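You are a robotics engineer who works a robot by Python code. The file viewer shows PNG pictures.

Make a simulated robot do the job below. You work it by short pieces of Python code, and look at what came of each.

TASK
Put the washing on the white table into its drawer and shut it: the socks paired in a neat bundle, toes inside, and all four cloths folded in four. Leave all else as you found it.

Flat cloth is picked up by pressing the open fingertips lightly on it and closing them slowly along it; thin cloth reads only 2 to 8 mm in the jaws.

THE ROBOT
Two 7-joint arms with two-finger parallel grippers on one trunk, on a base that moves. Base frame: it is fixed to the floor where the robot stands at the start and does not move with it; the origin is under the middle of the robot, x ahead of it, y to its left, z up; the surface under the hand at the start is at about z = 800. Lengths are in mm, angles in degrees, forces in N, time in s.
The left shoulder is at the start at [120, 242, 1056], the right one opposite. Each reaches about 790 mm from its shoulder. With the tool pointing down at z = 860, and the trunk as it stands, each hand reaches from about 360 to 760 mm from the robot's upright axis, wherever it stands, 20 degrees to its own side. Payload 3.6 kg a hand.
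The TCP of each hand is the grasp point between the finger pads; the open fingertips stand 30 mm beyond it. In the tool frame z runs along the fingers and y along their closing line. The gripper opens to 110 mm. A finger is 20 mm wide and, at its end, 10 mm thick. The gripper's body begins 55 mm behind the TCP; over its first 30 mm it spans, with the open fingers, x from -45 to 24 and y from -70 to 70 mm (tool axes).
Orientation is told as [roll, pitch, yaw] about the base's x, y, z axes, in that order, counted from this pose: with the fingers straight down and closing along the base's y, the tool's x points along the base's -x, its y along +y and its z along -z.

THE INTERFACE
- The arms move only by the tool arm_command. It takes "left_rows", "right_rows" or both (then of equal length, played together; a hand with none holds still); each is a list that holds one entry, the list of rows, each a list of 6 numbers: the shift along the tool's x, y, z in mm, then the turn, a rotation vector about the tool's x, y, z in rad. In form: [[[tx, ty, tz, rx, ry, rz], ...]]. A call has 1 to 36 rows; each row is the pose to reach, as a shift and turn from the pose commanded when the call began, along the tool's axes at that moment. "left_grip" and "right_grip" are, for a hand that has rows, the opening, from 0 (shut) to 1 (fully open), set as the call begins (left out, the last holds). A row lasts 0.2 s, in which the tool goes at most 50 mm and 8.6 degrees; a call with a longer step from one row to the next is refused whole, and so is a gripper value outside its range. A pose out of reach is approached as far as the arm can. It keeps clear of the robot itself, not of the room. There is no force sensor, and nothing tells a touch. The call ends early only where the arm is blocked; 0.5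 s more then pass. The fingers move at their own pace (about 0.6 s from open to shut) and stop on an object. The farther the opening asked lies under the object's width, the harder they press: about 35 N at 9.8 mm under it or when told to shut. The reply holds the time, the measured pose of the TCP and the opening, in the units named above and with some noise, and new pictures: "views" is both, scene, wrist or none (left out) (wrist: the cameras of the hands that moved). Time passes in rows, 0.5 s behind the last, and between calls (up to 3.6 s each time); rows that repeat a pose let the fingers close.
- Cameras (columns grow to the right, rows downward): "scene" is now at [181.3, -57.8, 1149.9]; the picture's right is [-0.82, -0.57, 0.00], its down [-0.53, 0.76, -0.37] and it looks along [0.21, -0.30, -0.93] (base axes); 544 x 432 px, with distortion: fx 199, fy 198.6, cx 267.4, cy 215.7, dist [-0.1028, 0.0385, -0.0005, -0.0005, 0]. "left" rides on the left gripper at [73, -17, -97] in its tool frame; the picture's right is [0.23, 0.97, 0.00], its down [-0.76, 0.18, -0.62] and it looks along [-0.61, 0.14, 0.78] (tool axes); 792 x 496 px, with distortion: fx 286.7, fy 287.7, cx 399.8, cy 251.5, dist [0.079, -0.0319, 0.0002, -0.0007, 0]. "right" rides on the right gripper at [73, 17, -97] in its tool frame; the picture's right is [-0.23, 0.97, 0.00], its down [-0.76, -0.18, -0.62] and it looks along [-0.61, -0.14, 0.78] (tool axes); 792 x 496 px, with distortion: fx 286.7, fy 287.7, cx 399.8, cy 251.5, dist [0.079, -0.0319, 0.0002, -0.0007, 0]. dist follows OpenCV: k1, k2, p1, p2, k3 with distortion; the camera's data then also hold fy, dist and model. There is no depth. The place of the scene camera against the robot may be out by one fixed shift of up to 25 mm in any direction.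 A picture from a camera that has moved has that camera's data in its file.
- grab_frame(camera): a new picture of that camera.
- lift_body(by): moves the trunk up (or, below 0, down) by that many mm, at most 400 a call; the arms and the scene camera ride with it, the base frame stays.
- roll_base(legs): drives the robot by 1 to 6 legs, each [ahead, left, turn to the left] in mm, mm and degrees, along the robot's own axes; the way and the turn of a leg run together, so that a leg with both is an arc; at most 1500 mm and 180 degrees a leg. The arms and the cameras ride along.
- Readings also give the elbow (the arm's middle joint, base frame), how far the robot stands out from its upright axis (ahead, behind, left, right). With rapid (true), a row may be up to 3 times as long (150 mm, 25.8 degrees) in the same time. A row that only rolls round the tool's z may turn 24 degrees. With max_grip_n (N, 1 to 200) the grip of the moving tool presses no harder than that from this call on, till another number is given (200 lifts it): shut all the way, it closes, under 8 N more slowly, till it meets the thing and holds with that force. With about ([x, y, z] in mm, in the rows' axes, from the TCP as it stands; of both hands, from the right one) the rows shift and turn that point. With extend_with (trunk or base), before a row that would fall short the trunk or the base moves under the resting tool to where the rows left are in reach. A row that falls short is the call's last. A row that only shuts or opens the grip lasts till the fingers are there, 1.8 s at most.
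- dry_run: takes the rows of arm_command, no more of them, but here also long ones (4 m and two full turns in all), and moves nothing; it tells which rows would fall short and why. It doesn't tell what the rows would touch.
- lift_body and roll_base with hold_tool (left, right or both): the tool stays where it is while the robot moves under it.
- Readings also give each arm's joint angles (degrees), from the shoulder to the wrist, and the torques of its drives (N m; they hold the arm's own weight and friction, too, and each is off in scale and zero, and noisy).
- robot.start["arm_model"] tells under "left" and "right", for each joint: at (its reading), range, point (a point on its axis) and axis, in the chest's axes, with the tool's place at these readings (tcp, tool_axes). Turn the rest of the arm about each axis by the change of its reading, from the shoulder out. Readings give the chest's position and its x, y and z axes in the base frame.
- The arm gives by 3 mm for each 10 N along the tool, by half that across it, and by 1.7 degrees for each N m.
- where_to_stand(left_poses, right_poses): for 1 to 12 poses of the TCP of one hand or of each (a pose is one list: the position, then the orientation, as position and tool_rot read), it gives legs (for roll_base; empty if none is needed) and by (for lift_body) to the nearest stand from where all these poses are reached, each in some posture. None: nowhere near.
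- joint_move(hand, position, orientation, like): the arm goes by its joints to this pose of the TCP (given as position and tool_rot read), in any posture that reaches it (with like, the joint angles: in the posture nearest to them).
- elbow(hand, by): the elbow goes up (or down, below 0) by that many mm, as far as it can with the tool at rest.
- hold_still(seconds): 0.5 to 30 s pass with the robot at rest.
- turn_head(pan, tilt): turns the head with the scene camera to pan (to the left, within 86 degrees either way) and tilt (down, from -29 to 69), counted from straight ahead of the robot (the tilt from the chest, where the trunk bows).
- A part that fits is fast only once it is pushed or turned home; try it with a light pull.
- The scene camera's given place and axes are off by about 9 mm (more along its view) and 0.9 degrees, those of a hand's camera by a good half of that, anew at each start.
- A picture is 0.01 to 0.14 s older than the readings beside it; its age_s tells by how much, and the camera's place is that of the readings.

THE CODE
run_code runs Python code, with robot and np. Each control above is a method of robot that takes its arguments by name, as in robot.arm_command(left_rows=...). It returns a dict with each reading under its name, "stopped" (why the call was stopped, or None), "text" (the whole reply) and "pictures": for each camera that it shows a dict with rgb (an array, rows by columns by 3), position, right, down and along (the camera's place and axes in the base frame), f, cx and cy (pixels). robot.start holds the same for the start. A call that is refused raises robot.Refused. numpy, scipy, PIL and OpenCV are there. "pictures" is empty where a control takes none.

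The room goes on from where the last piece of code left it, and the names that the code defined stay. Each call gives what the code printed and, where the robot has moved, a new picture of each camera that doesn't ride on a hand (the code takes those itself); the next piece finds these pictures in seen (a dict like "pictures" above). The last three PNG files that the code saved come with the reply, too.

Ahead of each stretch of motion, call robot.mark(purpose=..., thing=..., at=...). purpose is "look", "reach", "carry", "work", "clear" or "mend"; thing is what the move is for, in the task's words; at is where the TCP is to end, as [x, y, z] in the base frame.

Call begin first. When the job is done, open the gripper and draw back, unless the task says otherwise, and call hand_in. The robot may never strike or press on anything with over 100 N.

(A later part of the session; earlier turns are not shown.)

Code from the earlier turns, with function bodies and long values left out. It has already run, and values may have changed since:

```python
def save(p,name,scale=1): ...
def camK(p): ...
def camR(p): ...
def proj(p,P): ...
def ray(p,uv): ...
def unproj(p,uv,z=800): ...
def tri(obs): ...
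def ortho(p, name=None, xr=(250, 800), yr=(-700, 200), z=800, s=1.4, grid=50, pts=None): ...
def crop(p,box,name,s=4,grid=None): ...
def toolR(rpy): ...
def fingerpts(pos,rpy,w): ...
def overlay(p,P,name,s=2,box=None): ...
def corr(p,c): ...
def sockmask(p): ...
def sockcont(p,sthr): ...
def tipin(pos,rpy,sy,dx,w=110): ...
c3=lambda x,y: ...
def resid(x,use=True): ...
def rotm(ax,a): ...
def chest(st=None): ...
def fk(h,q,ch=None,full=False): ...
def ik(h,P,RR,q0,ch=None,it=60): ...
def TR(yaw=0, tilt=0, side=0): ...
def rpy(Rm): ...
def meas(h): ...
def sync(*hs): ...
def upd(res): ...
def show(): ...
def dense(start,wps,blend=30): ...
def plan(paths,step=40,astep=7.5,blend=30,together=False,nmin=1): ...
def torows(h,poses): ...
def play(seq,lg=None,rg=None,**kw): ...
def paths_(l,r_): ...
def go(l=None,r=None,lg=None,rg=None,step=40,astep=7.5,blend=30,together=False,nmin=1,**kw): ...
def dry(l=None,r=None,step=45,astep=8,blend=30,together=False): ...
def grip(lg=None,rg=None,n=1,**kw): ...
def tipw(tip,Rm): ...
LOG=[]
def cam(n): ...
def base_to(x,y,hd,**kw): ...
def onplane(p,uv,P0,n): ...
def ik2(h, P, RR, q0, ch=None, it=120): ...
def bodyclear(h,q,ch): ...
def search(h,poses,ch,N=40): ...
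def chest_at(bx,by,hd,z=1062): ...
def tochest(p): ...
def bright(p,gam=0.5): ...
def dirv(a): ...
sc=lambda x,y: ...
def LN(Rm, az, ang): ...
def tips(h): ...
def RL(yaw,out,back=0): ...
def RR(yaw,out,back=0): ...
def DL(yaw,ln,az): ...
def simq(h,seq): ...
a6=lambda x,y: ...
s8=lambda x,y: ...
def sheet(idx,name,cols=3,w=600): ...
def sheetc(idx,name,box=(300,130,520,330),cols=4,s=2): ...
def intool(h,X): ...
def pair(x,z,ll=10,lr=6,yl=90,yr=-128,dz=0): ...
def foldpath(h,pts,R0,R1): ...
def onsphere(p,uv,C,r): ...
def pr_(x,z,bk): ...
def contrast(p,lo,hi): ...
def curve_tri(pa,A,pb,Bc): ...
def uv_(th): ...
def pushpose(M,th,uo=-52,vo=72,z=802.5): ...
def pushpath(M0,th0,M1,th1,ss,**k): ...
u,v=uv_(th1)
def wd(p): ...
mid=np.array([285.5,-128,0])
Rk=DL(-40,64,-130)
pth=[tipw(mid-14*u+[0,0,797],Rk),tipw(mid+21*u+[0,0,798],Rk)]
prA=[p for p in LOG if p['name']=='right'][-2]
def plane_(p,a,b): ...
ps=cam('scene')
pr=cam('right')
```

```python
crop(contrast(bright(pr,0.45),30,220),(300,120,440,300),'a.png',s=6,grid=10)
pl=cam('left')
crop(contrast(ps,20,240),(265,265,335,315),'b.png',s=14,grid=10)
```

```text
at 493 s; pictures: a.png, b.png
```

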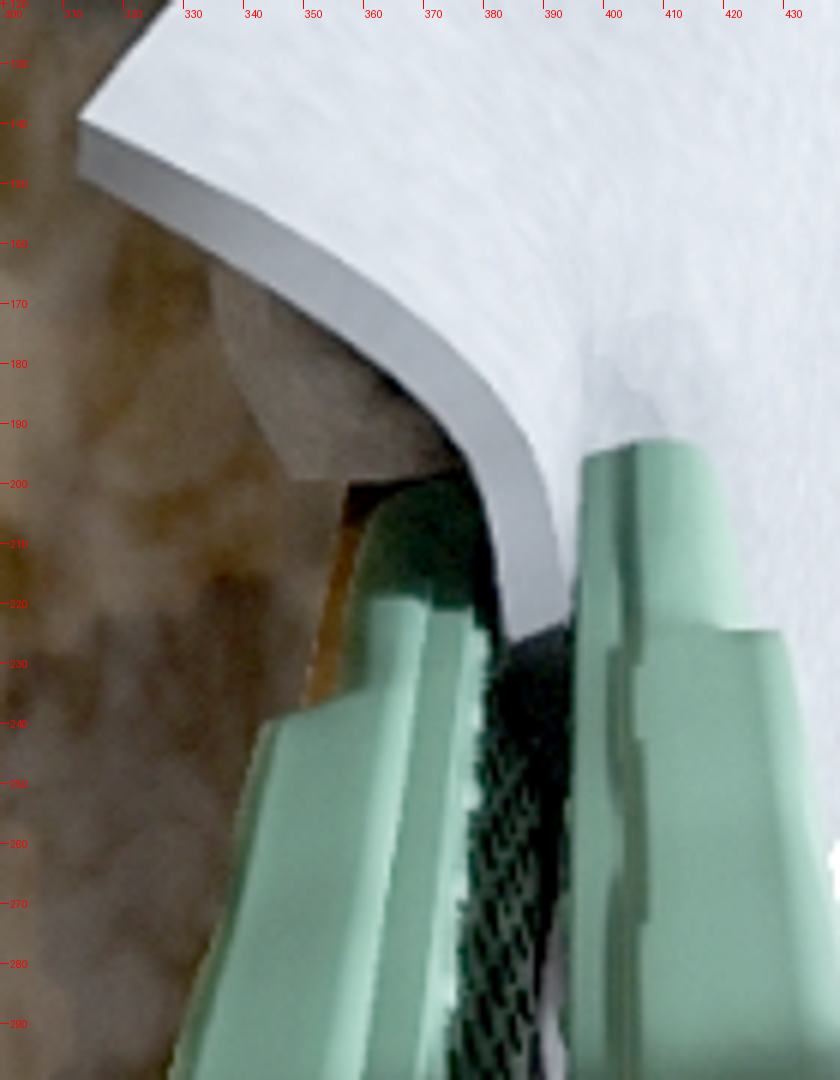

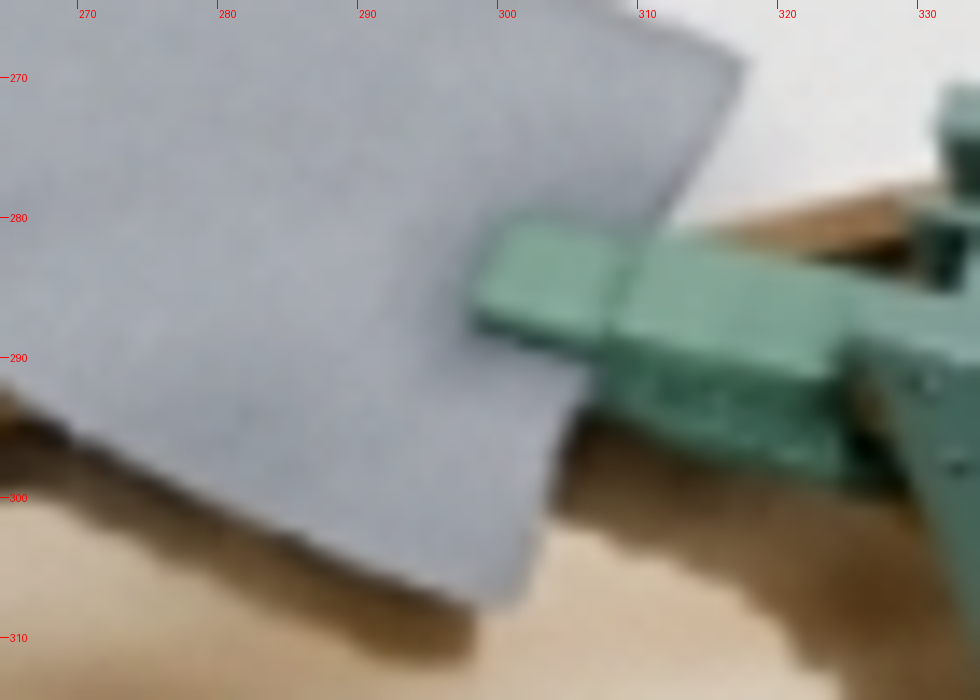

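```python
T0=tips('right').copy()
pth=[tipw(T0+[-2,-3,22],DL(-39,61,-129)),tipw((304,-140,852),DL(-32,54,-122))]
t=dry(r=pth)
if 'every row' in t:
    robot.mark(purpose='work',thing='grey cloth',at=[float(x) for x in pth[-1][0]])
    go(r=pth,step=18,astep=5,blend=10,max_grip_n=25)
    show()
    ps=cam('scene'); pr=cam('right')
    crop(bright(pr,0.6),(240,40,540,330),'a.png',s=3.2,grid=20)
    ortho(ps,'b.png',xr=(200,540),yr=(-240,170),z=805,s=2.4,grid=25)
```

```text
2 rows: every row is in reach
l [380.8 211.7 948.9] [ 0.2 10.1 85.1] w 28.2 d [0.3 1.5 2.4] q [ 124.   43. -124.  110.  -92.   71.  -59.] el [ 221.  461. 1231.]
r [ 290.8 -160.7  869.9] [ 54.3  -0.2 -32.3] w 6.0 d [-0.3 -0.1  0.3] q [  12.   71.  -35.  136. -130.   33. -105.] el [  23. -511. 1031.]
t 494.9 base [-90.9, 22.5, 0.2] chest [-26.2, 21.8, 1154.8] out [534.0, 324.0, 513.0, 605.0]
at 495 s; pictures: scene, a.png, b.png
```

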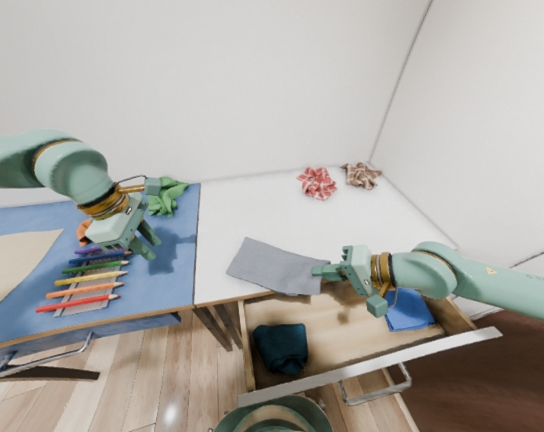

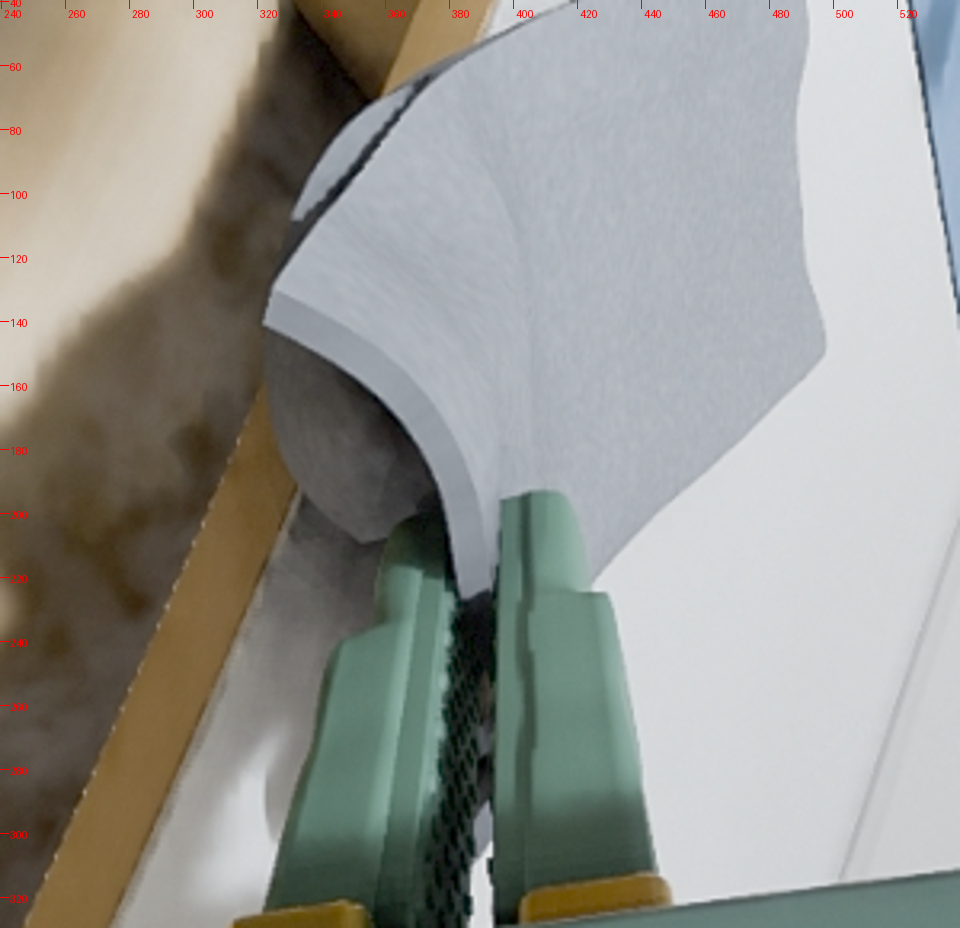

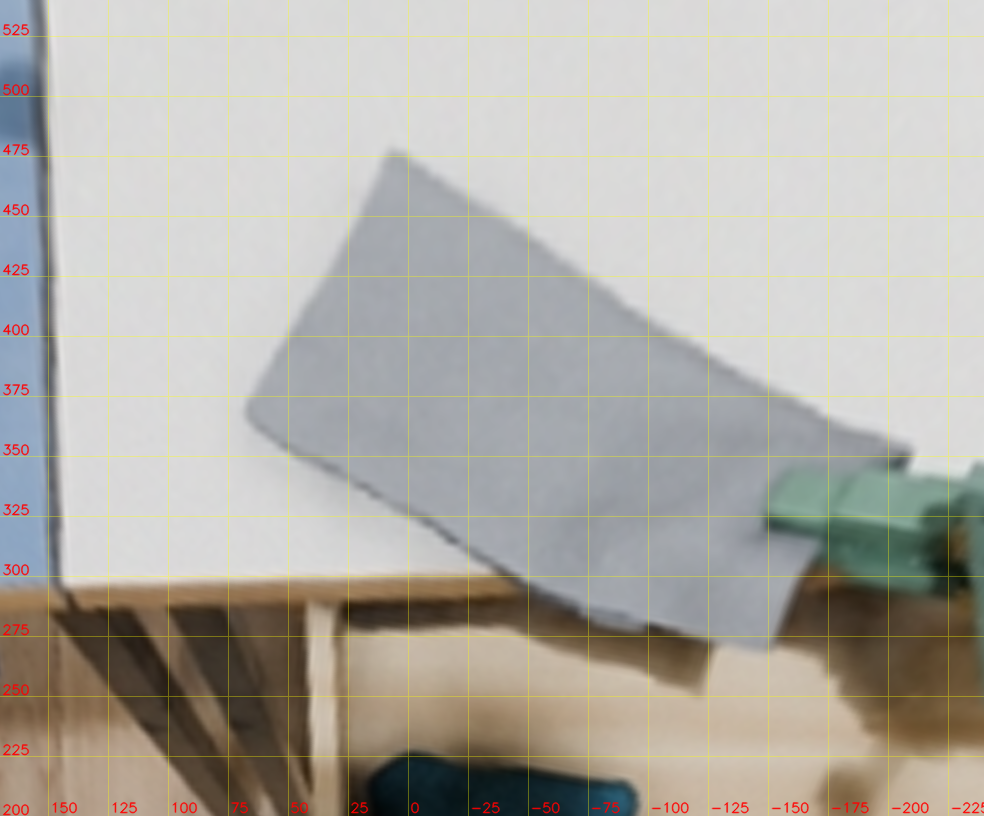

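```python
pth=[tipw((335,-140,925),DL(-22,30,-115)),tipw((350,-125,1000),DL(-10,10,-105)),tipw((345,-125,1048),TR(-2)),tipw((290,-150,1050),TR(0)),tipw((240,-160,1020),TR(0))]
t=dry(r=pth)
for ln in (15,25,33):
    print(ln,end=' ');dry(r=pth+[tipw((240,-170,900),TR(0)),tipw((240,-380,790),DL(0,10,-90)),tipw((240,-260,760),TR(0)),tipw((240,-200,695),DL(0,ln,90))])
print(robot.start['pictures'].keys() if 'pictures' in robot.start else '')
```

```text
12 rows: every row is in reach
15 24 rows: every row is in reach
25 25 rows: every row is in reach
33 26 rows: every row is in reach
dict_keys(['scene', 'right', 'left'])
at 495 s; pictures: scene
```

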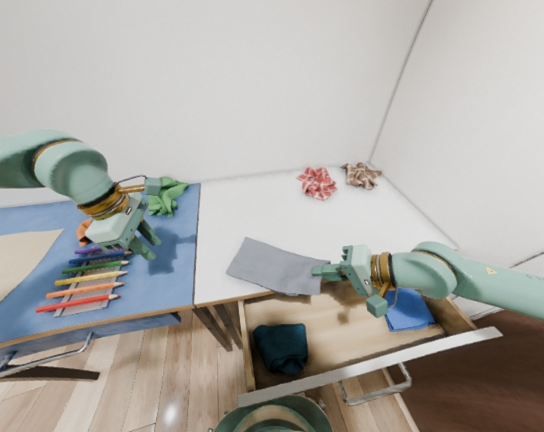

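```python
robot.mark(purpose='carry',thing='grey cloth',at=[240.,-160.,1050.])
go(r=pth[:3],step=[30,28,20],astep=7,blend=25,max_grip_n=25)
show()
ps=cam('scene'); pr=cam('right'); pl=cam('left')
crop(bright(pr,0.6),(220,0,560,330),'a.png',s=3,grid=20)
crop(contrast(ps,20,240),(240,150,380,300),'b.png',s=6.5,grid=10)
```

```text
l [381.  211.7 948.7] [ 0.2 10.1 85.1] w 28.2 d [0.5 1.5 2.2] q [ 124.   43. -124.  110.  -92.   71.  -59.] el [ 222.  460. 1236.]
r [ 344.2 -124.  1077. ] [-0.3 -0.2 -2.2] w 5.8 d [-0.8  1.  -1. ] q [ 106.   38.  -74.  113. -128.  134. -150.] el [ 256. -385. 1183.]
t 497.9 base [-90.9, 22.5, 0.2] chest [-24.8, 22.0, 1153.9] out [535.0, 324.0, 513.0, 480.0]
at 498 s; pictures: scene, a.png, b.png
```

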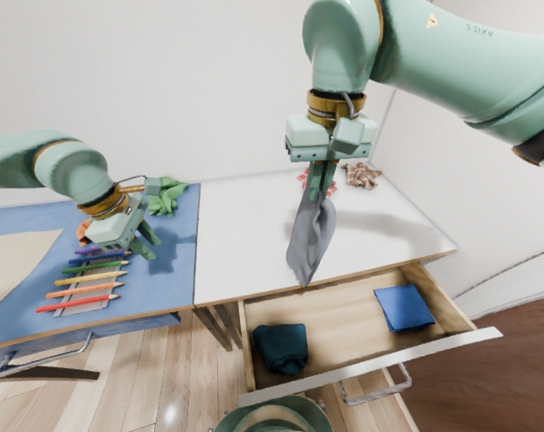

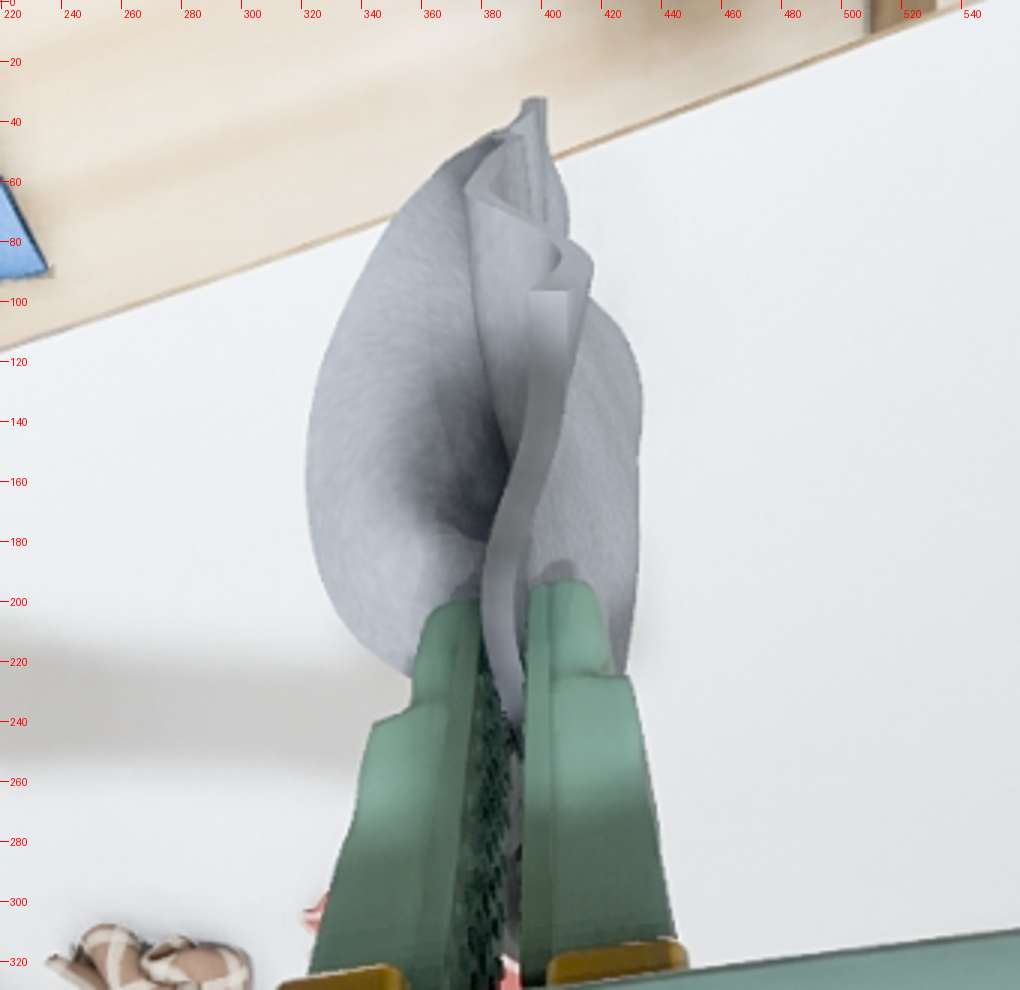

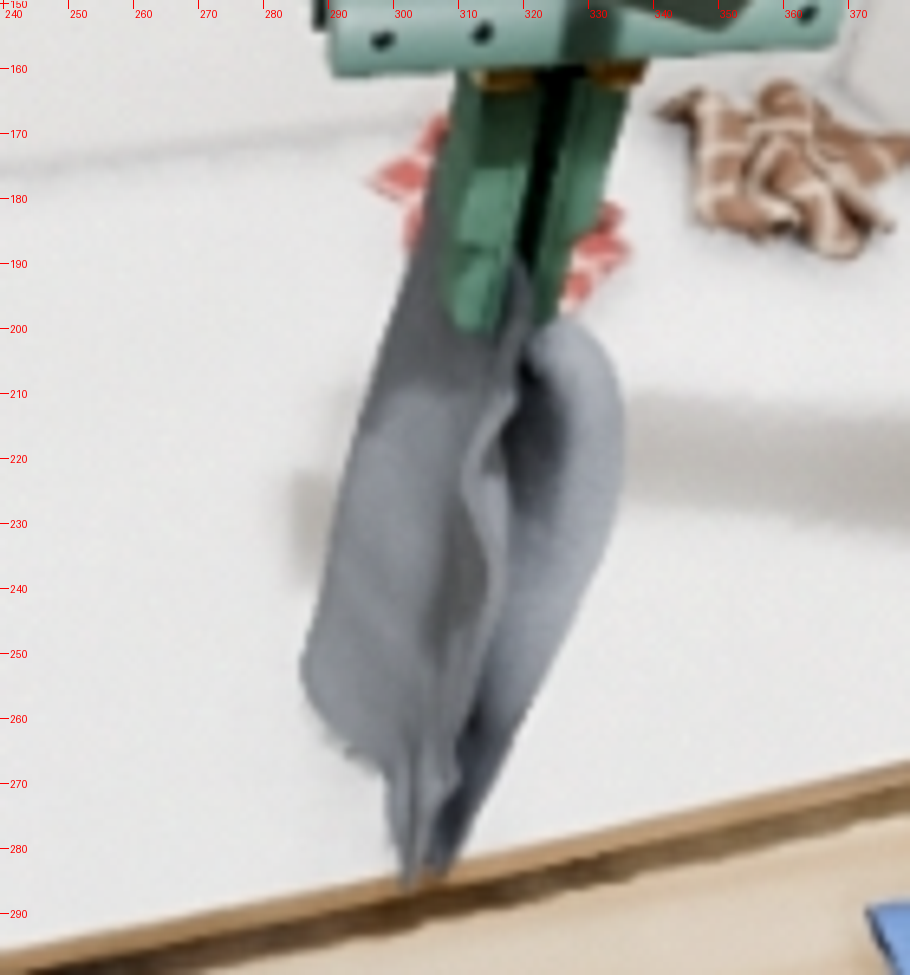

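```python
th=-55;u,v=uv_(th)
X0=np.array([313.5,-172,0.])
def Z(p,z): return np.array([p[0],p[1],z],float)
lay=[tipw((290,-180,1052),TR(-35)),tipw(Z(X0-60*u,1020),TR(th)),tipw(Z(X0-58*u,950),TR(th)),tipw(Z(X0+10*u,945),TR(th)),tipw(Z(X0+75*u,922),DL(th,5,th+90)),tipw(Z(X0+130*u,880),DL(th,12,th+90)),tipw(Z(X0+163*u,840),DL(th,17,th+90)),tipw(Z(X0+172*u,818),DL(th,20,th+90))]
t=dry(r=lay)
Em=X0-43*u
for ln in (55,64):
  for yw in (-55,-48):
    Rk=DL(yw,ln,yw-90)
    back=[tipw(Z(X0+150*u,880),TR(th)),tipw(Z(X0+40*u+60*v,865),DL(yw,20,yw-80)),tipw(Z(Em-15*u+40*v,835),DL(yw,45,yw-85)),tipw(Z(Em-15*u,797),Rk),tipw(Z(Em+40*u,796),Rk)]
    print(ln,yw,end=' ');dry(r=lay+back)
```

```text
16 rows: every row is in reach
55 -55 27 rows: every row is in reach
55 -48 27 rows: every row is in reach
64 -55 28 rows: every row is in reach
64 -48 28 rows: every row is in reach
at 501 s; pictures: scene
```

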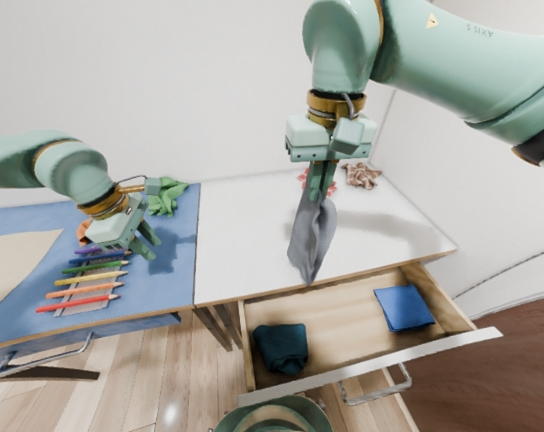

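```python
robot.mark(purpose='mend',thing='grey cloth',at=[float(x) for x in lay[-1][0]])
go(r=lay[:5],step=[22,22,22,22,22],astep=6.5,blend=22,max_grip_n=25)
show()
ps=cam('scene'); pr=cam('right')
crop(bright(pr,0.6),(160,0,600,330),'a.png',s=2.4,grid=20)
crop(contrast(ps,20,240),(260,180,400,330),'b.png',s=6.5,grid=10)
```

```text
l [382.7 211.5 947.7] [ 0.2 10.1 85. ] w 28.2 d [2.2 1.3 1.2] q [ 124.   43. -124.  110.  -92.   71.  -59.] el [ 221.  464. 1235.]
r [ 377.7 -127.3  949.3] [ -5.   -0.4 -54.8] w 5.8 d [ 0.6  0.2 -2.6] q [  87.   35.  -76.  106. -143.  130. -102.] el [ 264. -372. 1099.]
t 504.9 base [-90.9, 22.5, 0.2] chest [-26.0, 22.5, 1155.4] out [535.0, 324.0, 513.0, 463.0]
at 505 s; pictures: scene, a.png, b.png
```

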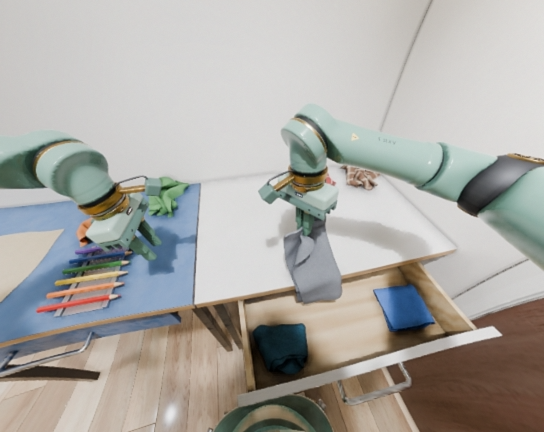

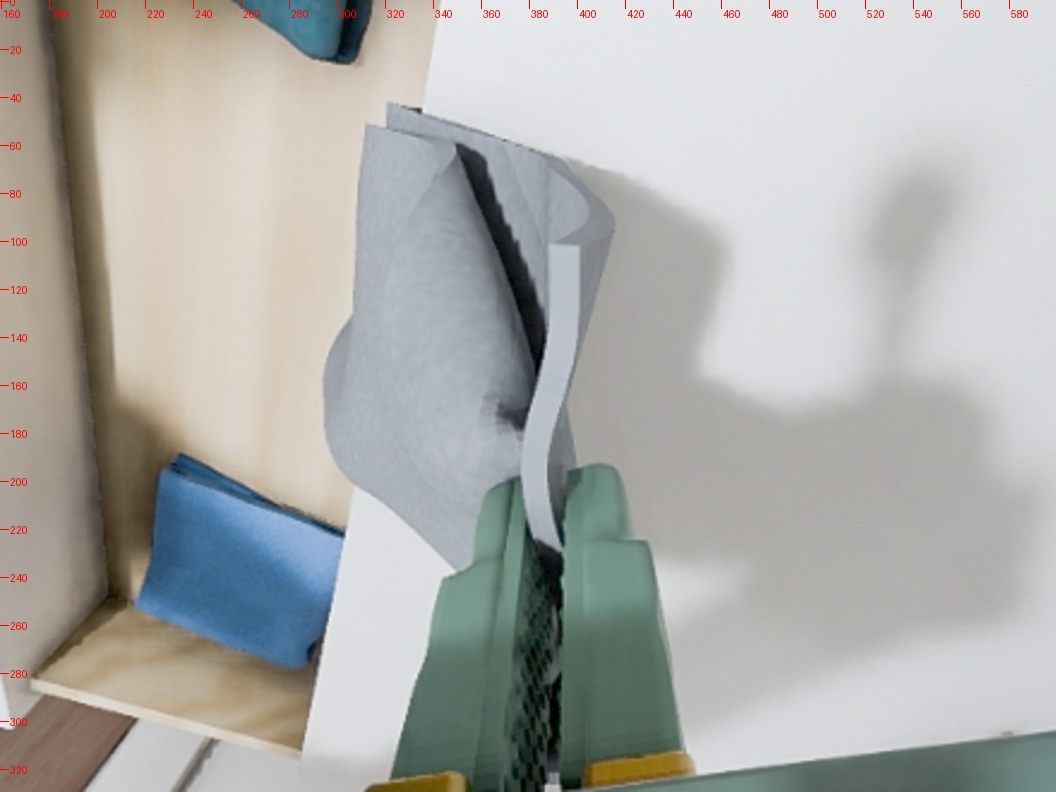

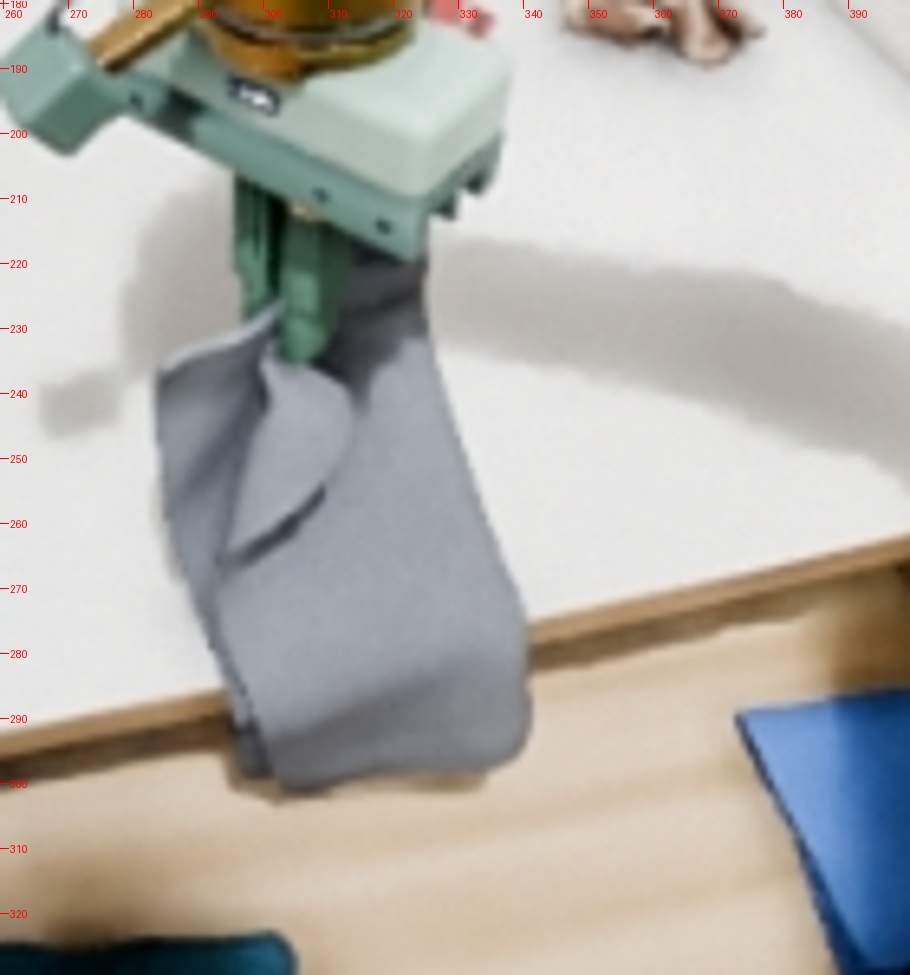

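```python
go(r=lay[5:],step=20,astep=6,blend=15,max_grip_n=25)
show()
ps=cam('scene'); pr=cam('right')
crop(bright(pr,0.6),(100,0,600,330),'a.png',s=2.2,grid=20)
ortho(ps,'b.png',xr=(220,540),yr=(-320,60),z=805,s=2.5,grid=25)
```

```text
l [382.7 211.6 948. ] [ 0.2 10.1 85. ] w 28.2 d [2.2 1.4 1.5] q [ 124.   43. -124.  110.  -92.   71.  -59.] el [ 222.  462. 1235.]
r [464.3 -68.7 844.6] [-19.9  -0.5 -55.3] w 5.8 d [ 1.5 -1.2 -1.6] q [  88.    5.  -92.   50. -137.  123. -121.] el [ 302. -216. 1080.]
t 507.7 base [-90.9, 22.5, 0.2] chest [-25.4, 21.7, 1153.1] out [658.0, 324.0, 513.0, 307.0]
at 508 s; pictures: scene, a.png, b.png
```

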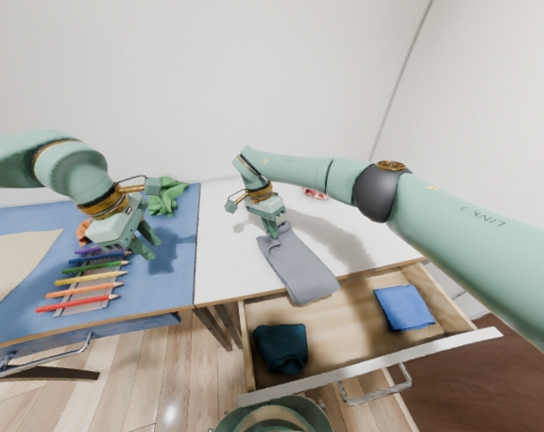

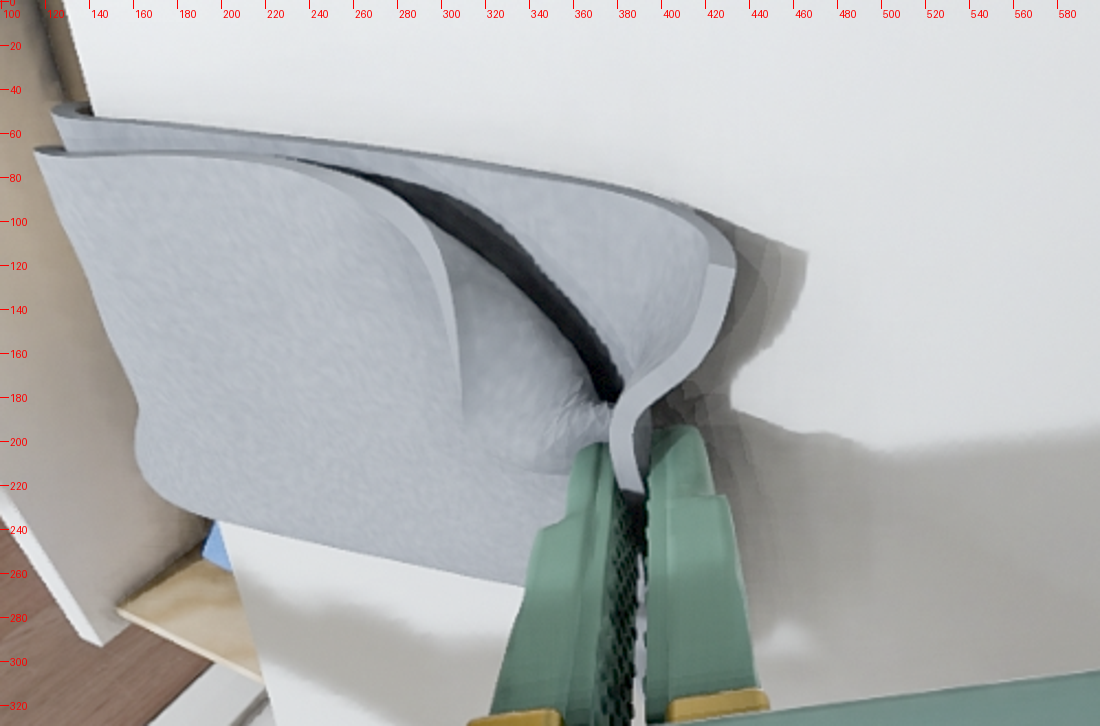

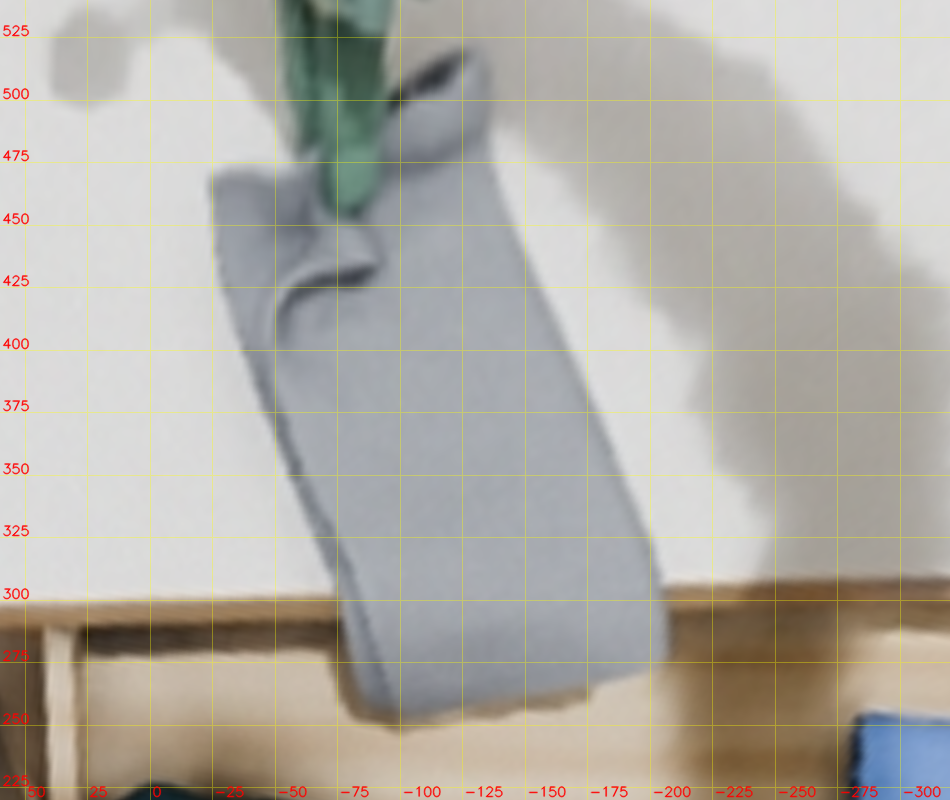

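```python
T0=tips('right').copy();d=dirv(32)
Rl=DL(-57,24,33)
p1=[tipw(T0+16*d+[0,0,1],Rl)]
t=dry(r=p1+[tipw(T0+24*d+[0,0,45],DL(-57,14,33))])
if 'every row' in t:
    go(r=p1,step=12,astep=4,max_grip_n=25)
    robot.mark(purpose='clear',thing='grey cloth',at=[float(x) for x in tipw(T0+24*d+[0,0,60],TR(-57))[0]])
    grip(rg=44,max_grip_n=100)
    pr0=cam('right')
    go(r=[tipw(T0+22*d+[0,0,22],DL(-57,20,33)),tipw(T0+22*d+[0,0,62],DL(-57,8,33))],step=[14,25],blend=8)
    show()
    ps=cam('scene'); pr=cam('right')
    sheet([pr0,pr],'a.png',cols=2,w=792)
    ortho(ps,'b.png',xr=(220,560),yr=(-320,60),z=805,s=2.5,grid=25)
```

```text
2 rows: every row is in reach
l [382.6 211.6 947.8] [ 0.2 10.1 85.1] w 28.2 d [2.1 1.4 1.3] q [ 124.   43. -124.  110.  -92.   71.  -59.] el [ 220.  464. 1235.]
r [476.2 -61.  907.4] [ -7.5  -0.4 -57. ] w 43.5 d [-0.4 -1.6 -2.3] q [  91.   13.  -84.   67. -139.  120. -110.] el [ 304. -260. 1103.]
t 510.7 base [-90.9, 22.5, 0.2] chest [-25.6, 21.6, 1153.6] out [641.0, 324.0, 513.0, 353.0]
at 511 s; pictures: scene, a.png, b.png
```

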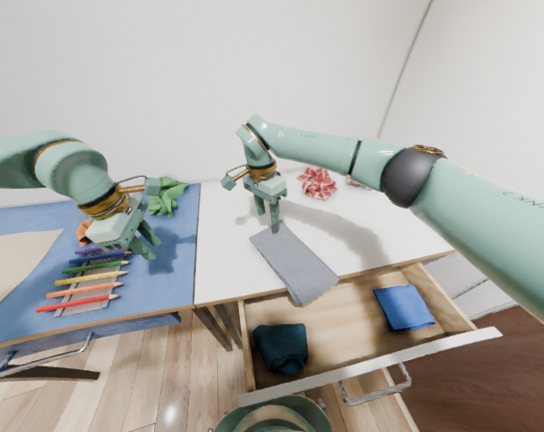

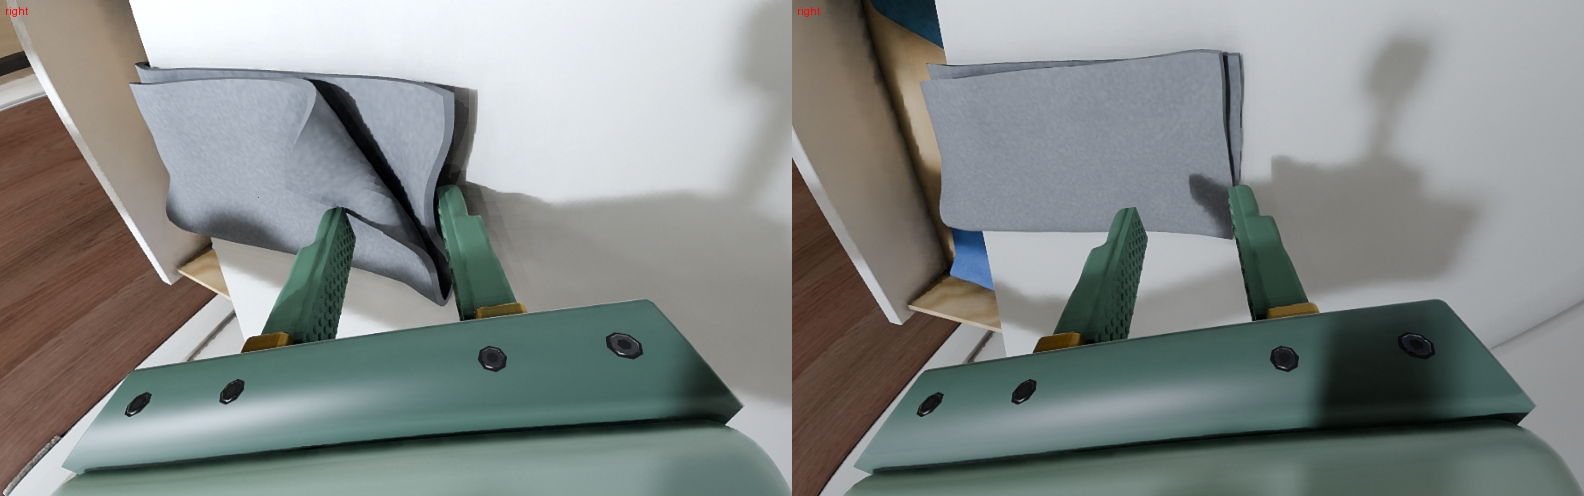

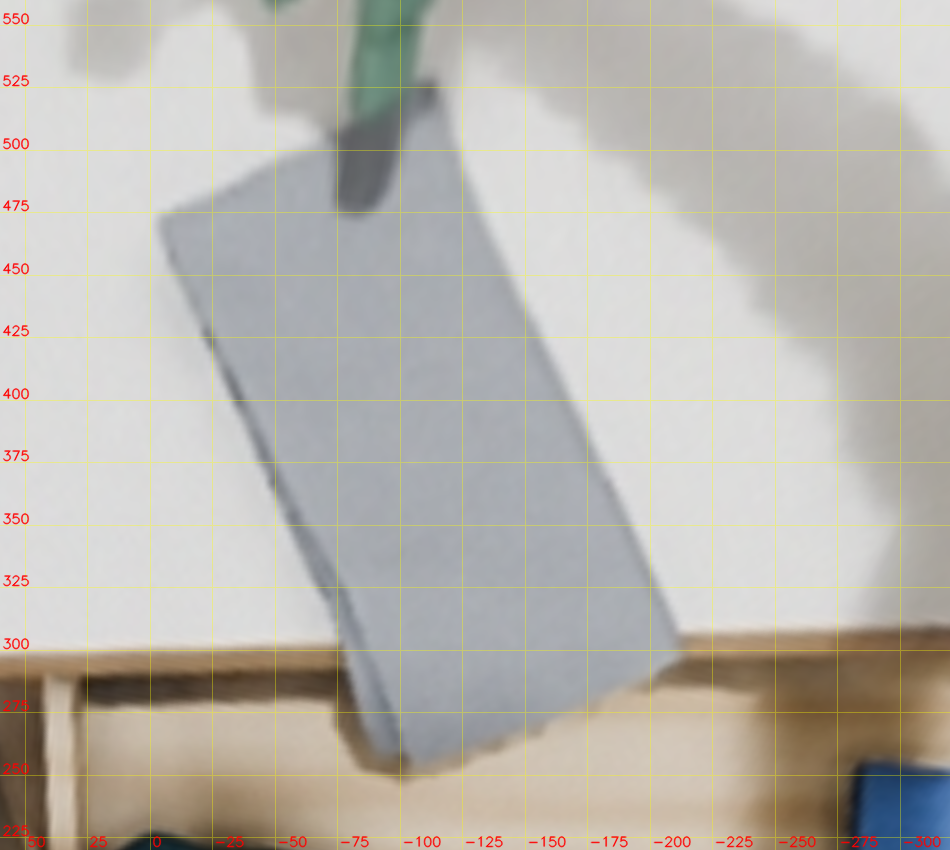

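```python
th=-65;u,v=uv_(th)
Em=np.array([273,-154,0.])
for yw in (-62,-56,-50):
  for ln in (64,72):
    Rk=DL(yw,ln,yw-90);uk=dirv(yw+90)
    back=[tipw((400,-170,868),DL(yw,10,yw-75)),tipw(Z(Em-5*uk+45*v,845),DL(yw,38,yw-82)),tipw(Z(Em-22*uk+15*v,800),DL(yw,ln-6,yw-88)),tipw(Z(Em-18*uk,785),Rk)]
    print(yw,ln,end=' ');t=dry(r=back+[tipw(Z(Em+40*uk,790),Rk),tipw(Z(Em+36*uk,815),Rk)])
    o=simq('right',plan(paths_(None,back+[tipw(Z(Em+40*uk,790),Rk)]),40,7.5,10)['right']);print(np.round(o[-1][0]),np.round(o[-1][2]),[wd(p) for p in back])
```

```text
-62 64 13 rows: right hand would fall short: row 8, 9, 10, 11, 12, 13 (row 8: joint 4 at its end (1 is at the shoulder); short by 23.0 mm and 7.0 degrees; another posture of the arm reaches the last pose; with extend_with the robot looks for a place from which the rows are in reach)
[  68.   62. -114.  144. -164.   94.  -23.] [ 133. -482. 1049.] [386, 235, 261, 285]
-62 72 14 rows: right hand would fall short: row 8, 9, 10, 11, 12, 13, 14 (row 8: joint 4 at its end (1 is at the shoulder); short by 20.0 mm and 7.0 degrees; another posture of the arm reaches the last pose; with extend_with the robot looks for a place from which the rows are in reach)
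[ 105.   -3. -147.  144. -164.  120.   35.] [ 306. -183. 1154.] [386, 235, 283, 310]
-56 64 13 rows: every row is in reach
[  -8.   56.  -35.  139. -164.   41.  -57.] [ -39. -468.  962.] [389, 245, 270, 292]
-56 72 14 rows: every row is in reach
[   5.   67.  -58.  144. -164.   64.  -32.] [  -0. -499. 1007.] [389, 245, 292, 317]
-50 64 13 rows: every row is in reach
[ -17.   39.  -16.  130. -153.   30. -109.] [ -90. -410.  917.] [392, 256, 281, 301]
-50 72 14 rows: every row is in reach
[ -17.   41.  -19.  125. -139.   12. -114.] [ -91. -420.  925.] [392, 256, 303, 325]
at 511 s; pictures: scene
```

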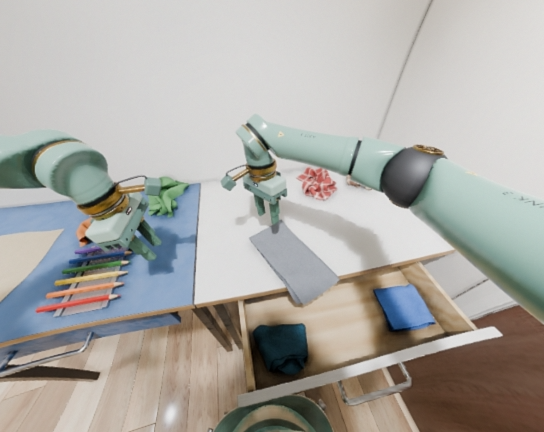

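```python
yw=-53;ln=68
Rk=DL(yw,ln,yw-90);uk=dirv(yw+90)
back=[tipw((420,-170,868),DL(-50,12,-115)),tipw((320,-235,835),DL(-42,42,-118)),tipw(Z(Em-28*uk+22*v,795),DL(-48,ln-6,-135)),tipw(Z(Em-20*uk,785),Rk)]
t=dry(r=back+[tipw(Z(Em+40*uk,790),Rk),tipw(Z(Em+36*uk,815),Rk)])
o=simq('right',plan(paths_(None,back+[tipw(Z(Em+40*uk,790),Rk)]),40,7.5,10)['right']);print(np.round(o[-1][0]),np.round(o[-1][2]),[wd(p) for p in back])
print(min(x[2][1] for x in o))
if 'every row' in t:
    robot.mark(purpose='reach',thing='grey cloth',at=[float(x) for x in tipw(Z(Em+36*uk,805),Rk)[0]])
    go(r=back,step=[40,40,35,25],blend=14,rg=60,max_grip_n=100)
    show()
    ps=cam('scene'); pr=cam('right')
    crop(bright(pr,0.6),(260,20,560,330),'a.png',s=3.2,grid=20)
    crop(contrast(ps,20,240),(275,255,375,330),'b.png',s=10,grid=10)
```

```text
14 rows: every row is in reach
[ -21.   30.  -11.  128. -143.   28. -124.] [-120. -371.  901.] [414, 333, 303, 308]
-529.3652132179141
l [382.5 211.3 948.1] [ 0.2 10.1 85.1] w 28.2 d [2.  1.1 1.6] q [ 124.   43. -124.  110.  -92.   71.  -59.] el [ 220.  464. 1235.]
r [ 235.1 -184.5  795.9] [ 68.2  -0.3 -53.2] w 59.6 d [ 0.3 -1.7 -0.3] q [ -32.   47.  -13.  129. -165.    7.  -85.] el [-127. -443.  971.]
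t 514.2 base [-90.9, 22.4, 0.2] chest [-26.1, 22.3, 1155.6] out [534.0, 324.0, 512.0, 543.0]
at 514 s; pictures: scene, a.png, b.png
```

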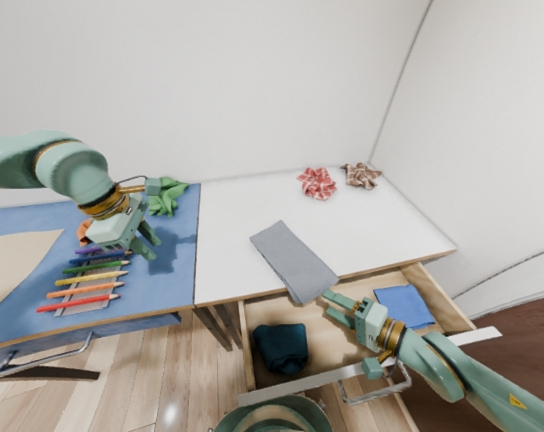

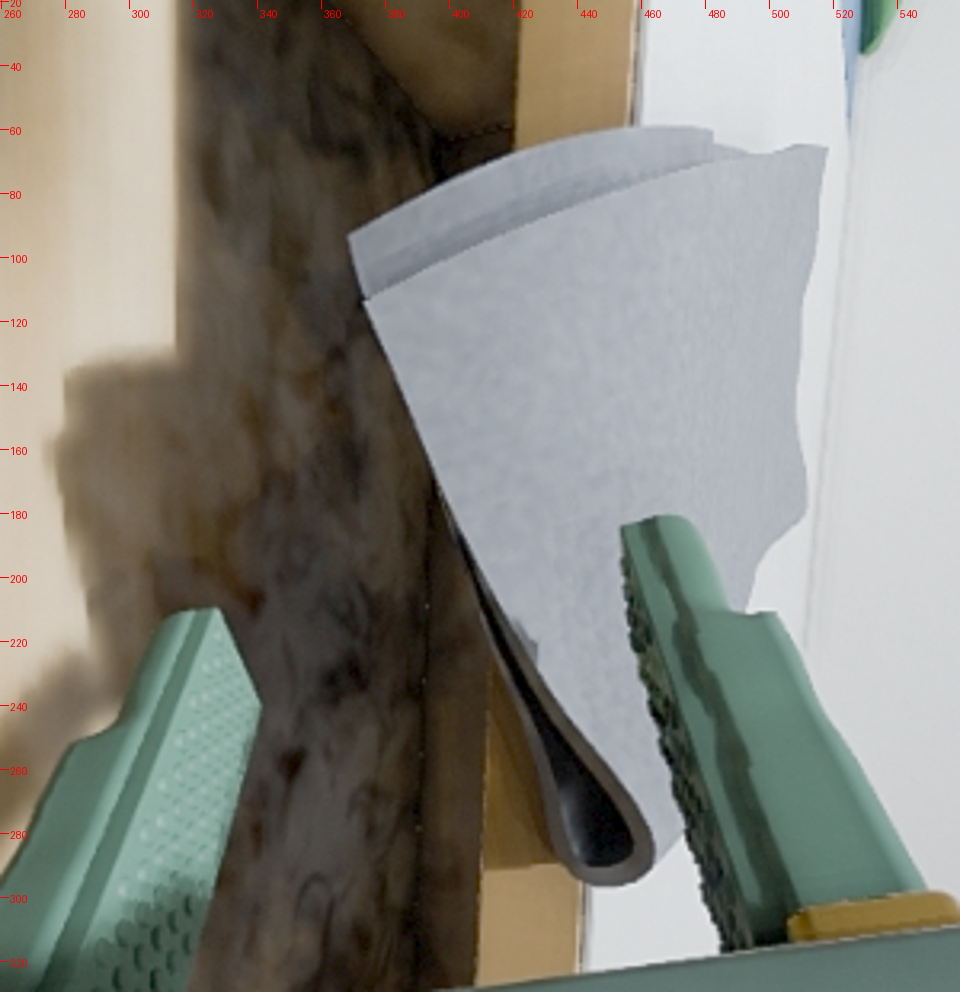

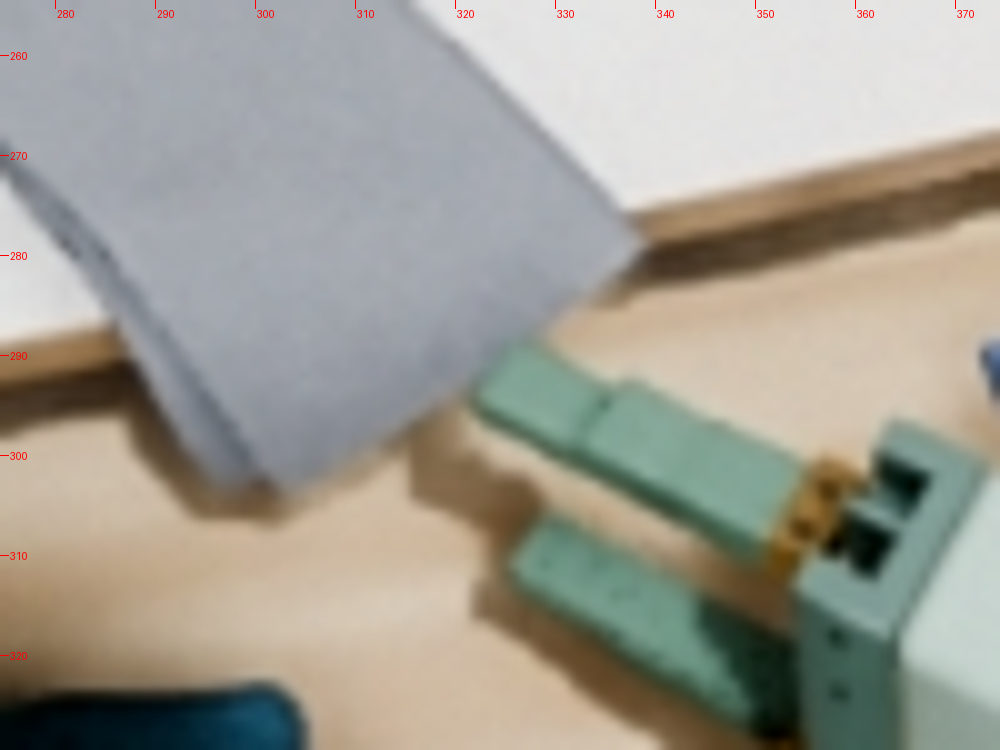

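```python
print('Ctop',tri([(ps,(302,304)),(pr,(373,113))]))
print('Cbot',tri([(ps,(296,303.5)),(pr,(368,93))]))
print('E',tri([(ps,(339.5,278.5)),(pr,(460,293))]))
for X,e,b in curve_tri(pr,[(383,134),(393,160),(404,186),(416,211),(430,238),(446,260)],ps,[(302,304),(310,300),(320,293),(330,286),(339.5,278.5)]): print(X,round(e,1),intool('right',X))
print(unproj(pr,np.array([[441,300.],[440,322],[457,50]]),799.5))
print(tri([(ps,(324.5,292)),(pr,(465,182))]),tips('right')+35*Rk[:,1])
```

```text
Ctop (array([ 267.9, -112.8,  767.9]), [1.432994217602249, 1.432994217602147])
Cbot (array([274.4, -99.7, 760.6]), [1.2597847378870872, 1.2597847378870286])
E (array([ 294.2, -208.9,  814.4]), [1.346777736265223, 1.3467777362652702])
[ 268.6 -124.8  774.8] 0.0 [27.5  3.9 66. ]
[ 271.4 -137.3  779.6] 0.0 [15.8  6.4 59.3]
[ 275.5 -150.2  784.8] 0.1 [ 3.1  9.5 53.2]
[ 279.2 -163.   790.9] 0.1 [-9.3 13.4 46.6]
[ 283.2 -177.1  798.3] 0.0 [-23.   18.2  38.8]
[ 286.  -188.6  807.1] 0.1 [-33.9  24.7  31.2]
[[ 306.9 -216.5  799.5]
 [ 307.2 -230.7  799.5]
 [ 308.9  -69.2  799.5]]
(array([ 264.2, -154.6,  821.6]), [4.108655939799605, 4.108655939799562]) [ 267.5 -158.1  817.5]
at 514 s; pictures: none, as the robot has not moved
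```

```python
mid=np.array([276.4,-153.4,0])
def lowtip(depth,z,op): 
    return tipw(Z(mid+depth*uk,z)+op/2*Rk[:,1],Rk)
p_in=[lowtip(-10,755,74),lowtip(32,755,74)]
p_up=[lowtip(31,772,74),lowtip(27,795,74)]
t=dry(r=p_in+p_up)
if 'every row' in t:
    go(r=p_in,step=22,blend=6,rg=74,max_grip_n=100,nmin=4)
    pr0=cam('right');ps0=cam('scene')
    go(r=p_up,step=16,blend=6)
    show()
    ps=cam('scene'); pr=cam('right')
    sheetc([pr0,pr],'a.png',box=(240,60,540,340),cols=2,s=3)
    sheetc([ps0,ps],'b.png',box=(275,245,365,325),cols=2,s=8)
```

```text
4 rows: every row is in reach
l [382.4 211.5 948.2] [ 0.2 10.1 85.1] w 28.2 d [1.9 1.3 1.7] q [ 124.   43. -124.  110.  -92.   71.  -59.] el [ 218.  459. 1234.]
r [ 286.  -146.4  839.9] [ 68.1  -0.3 -53.3] w 73.8 d [-0.8 -0.9 -0.6] q [ -20.   33.  -10.  135. -153.   33. -113.] el [-110. -386.  909.]
t 516.6 base [-90.9, 22.5, 0.2] chest [-27.0, 21.1, 1154.1] out [534.0, 324.0, 513.0, 480.0]
at 517 s; pictures: scene, a.png, b.png
```

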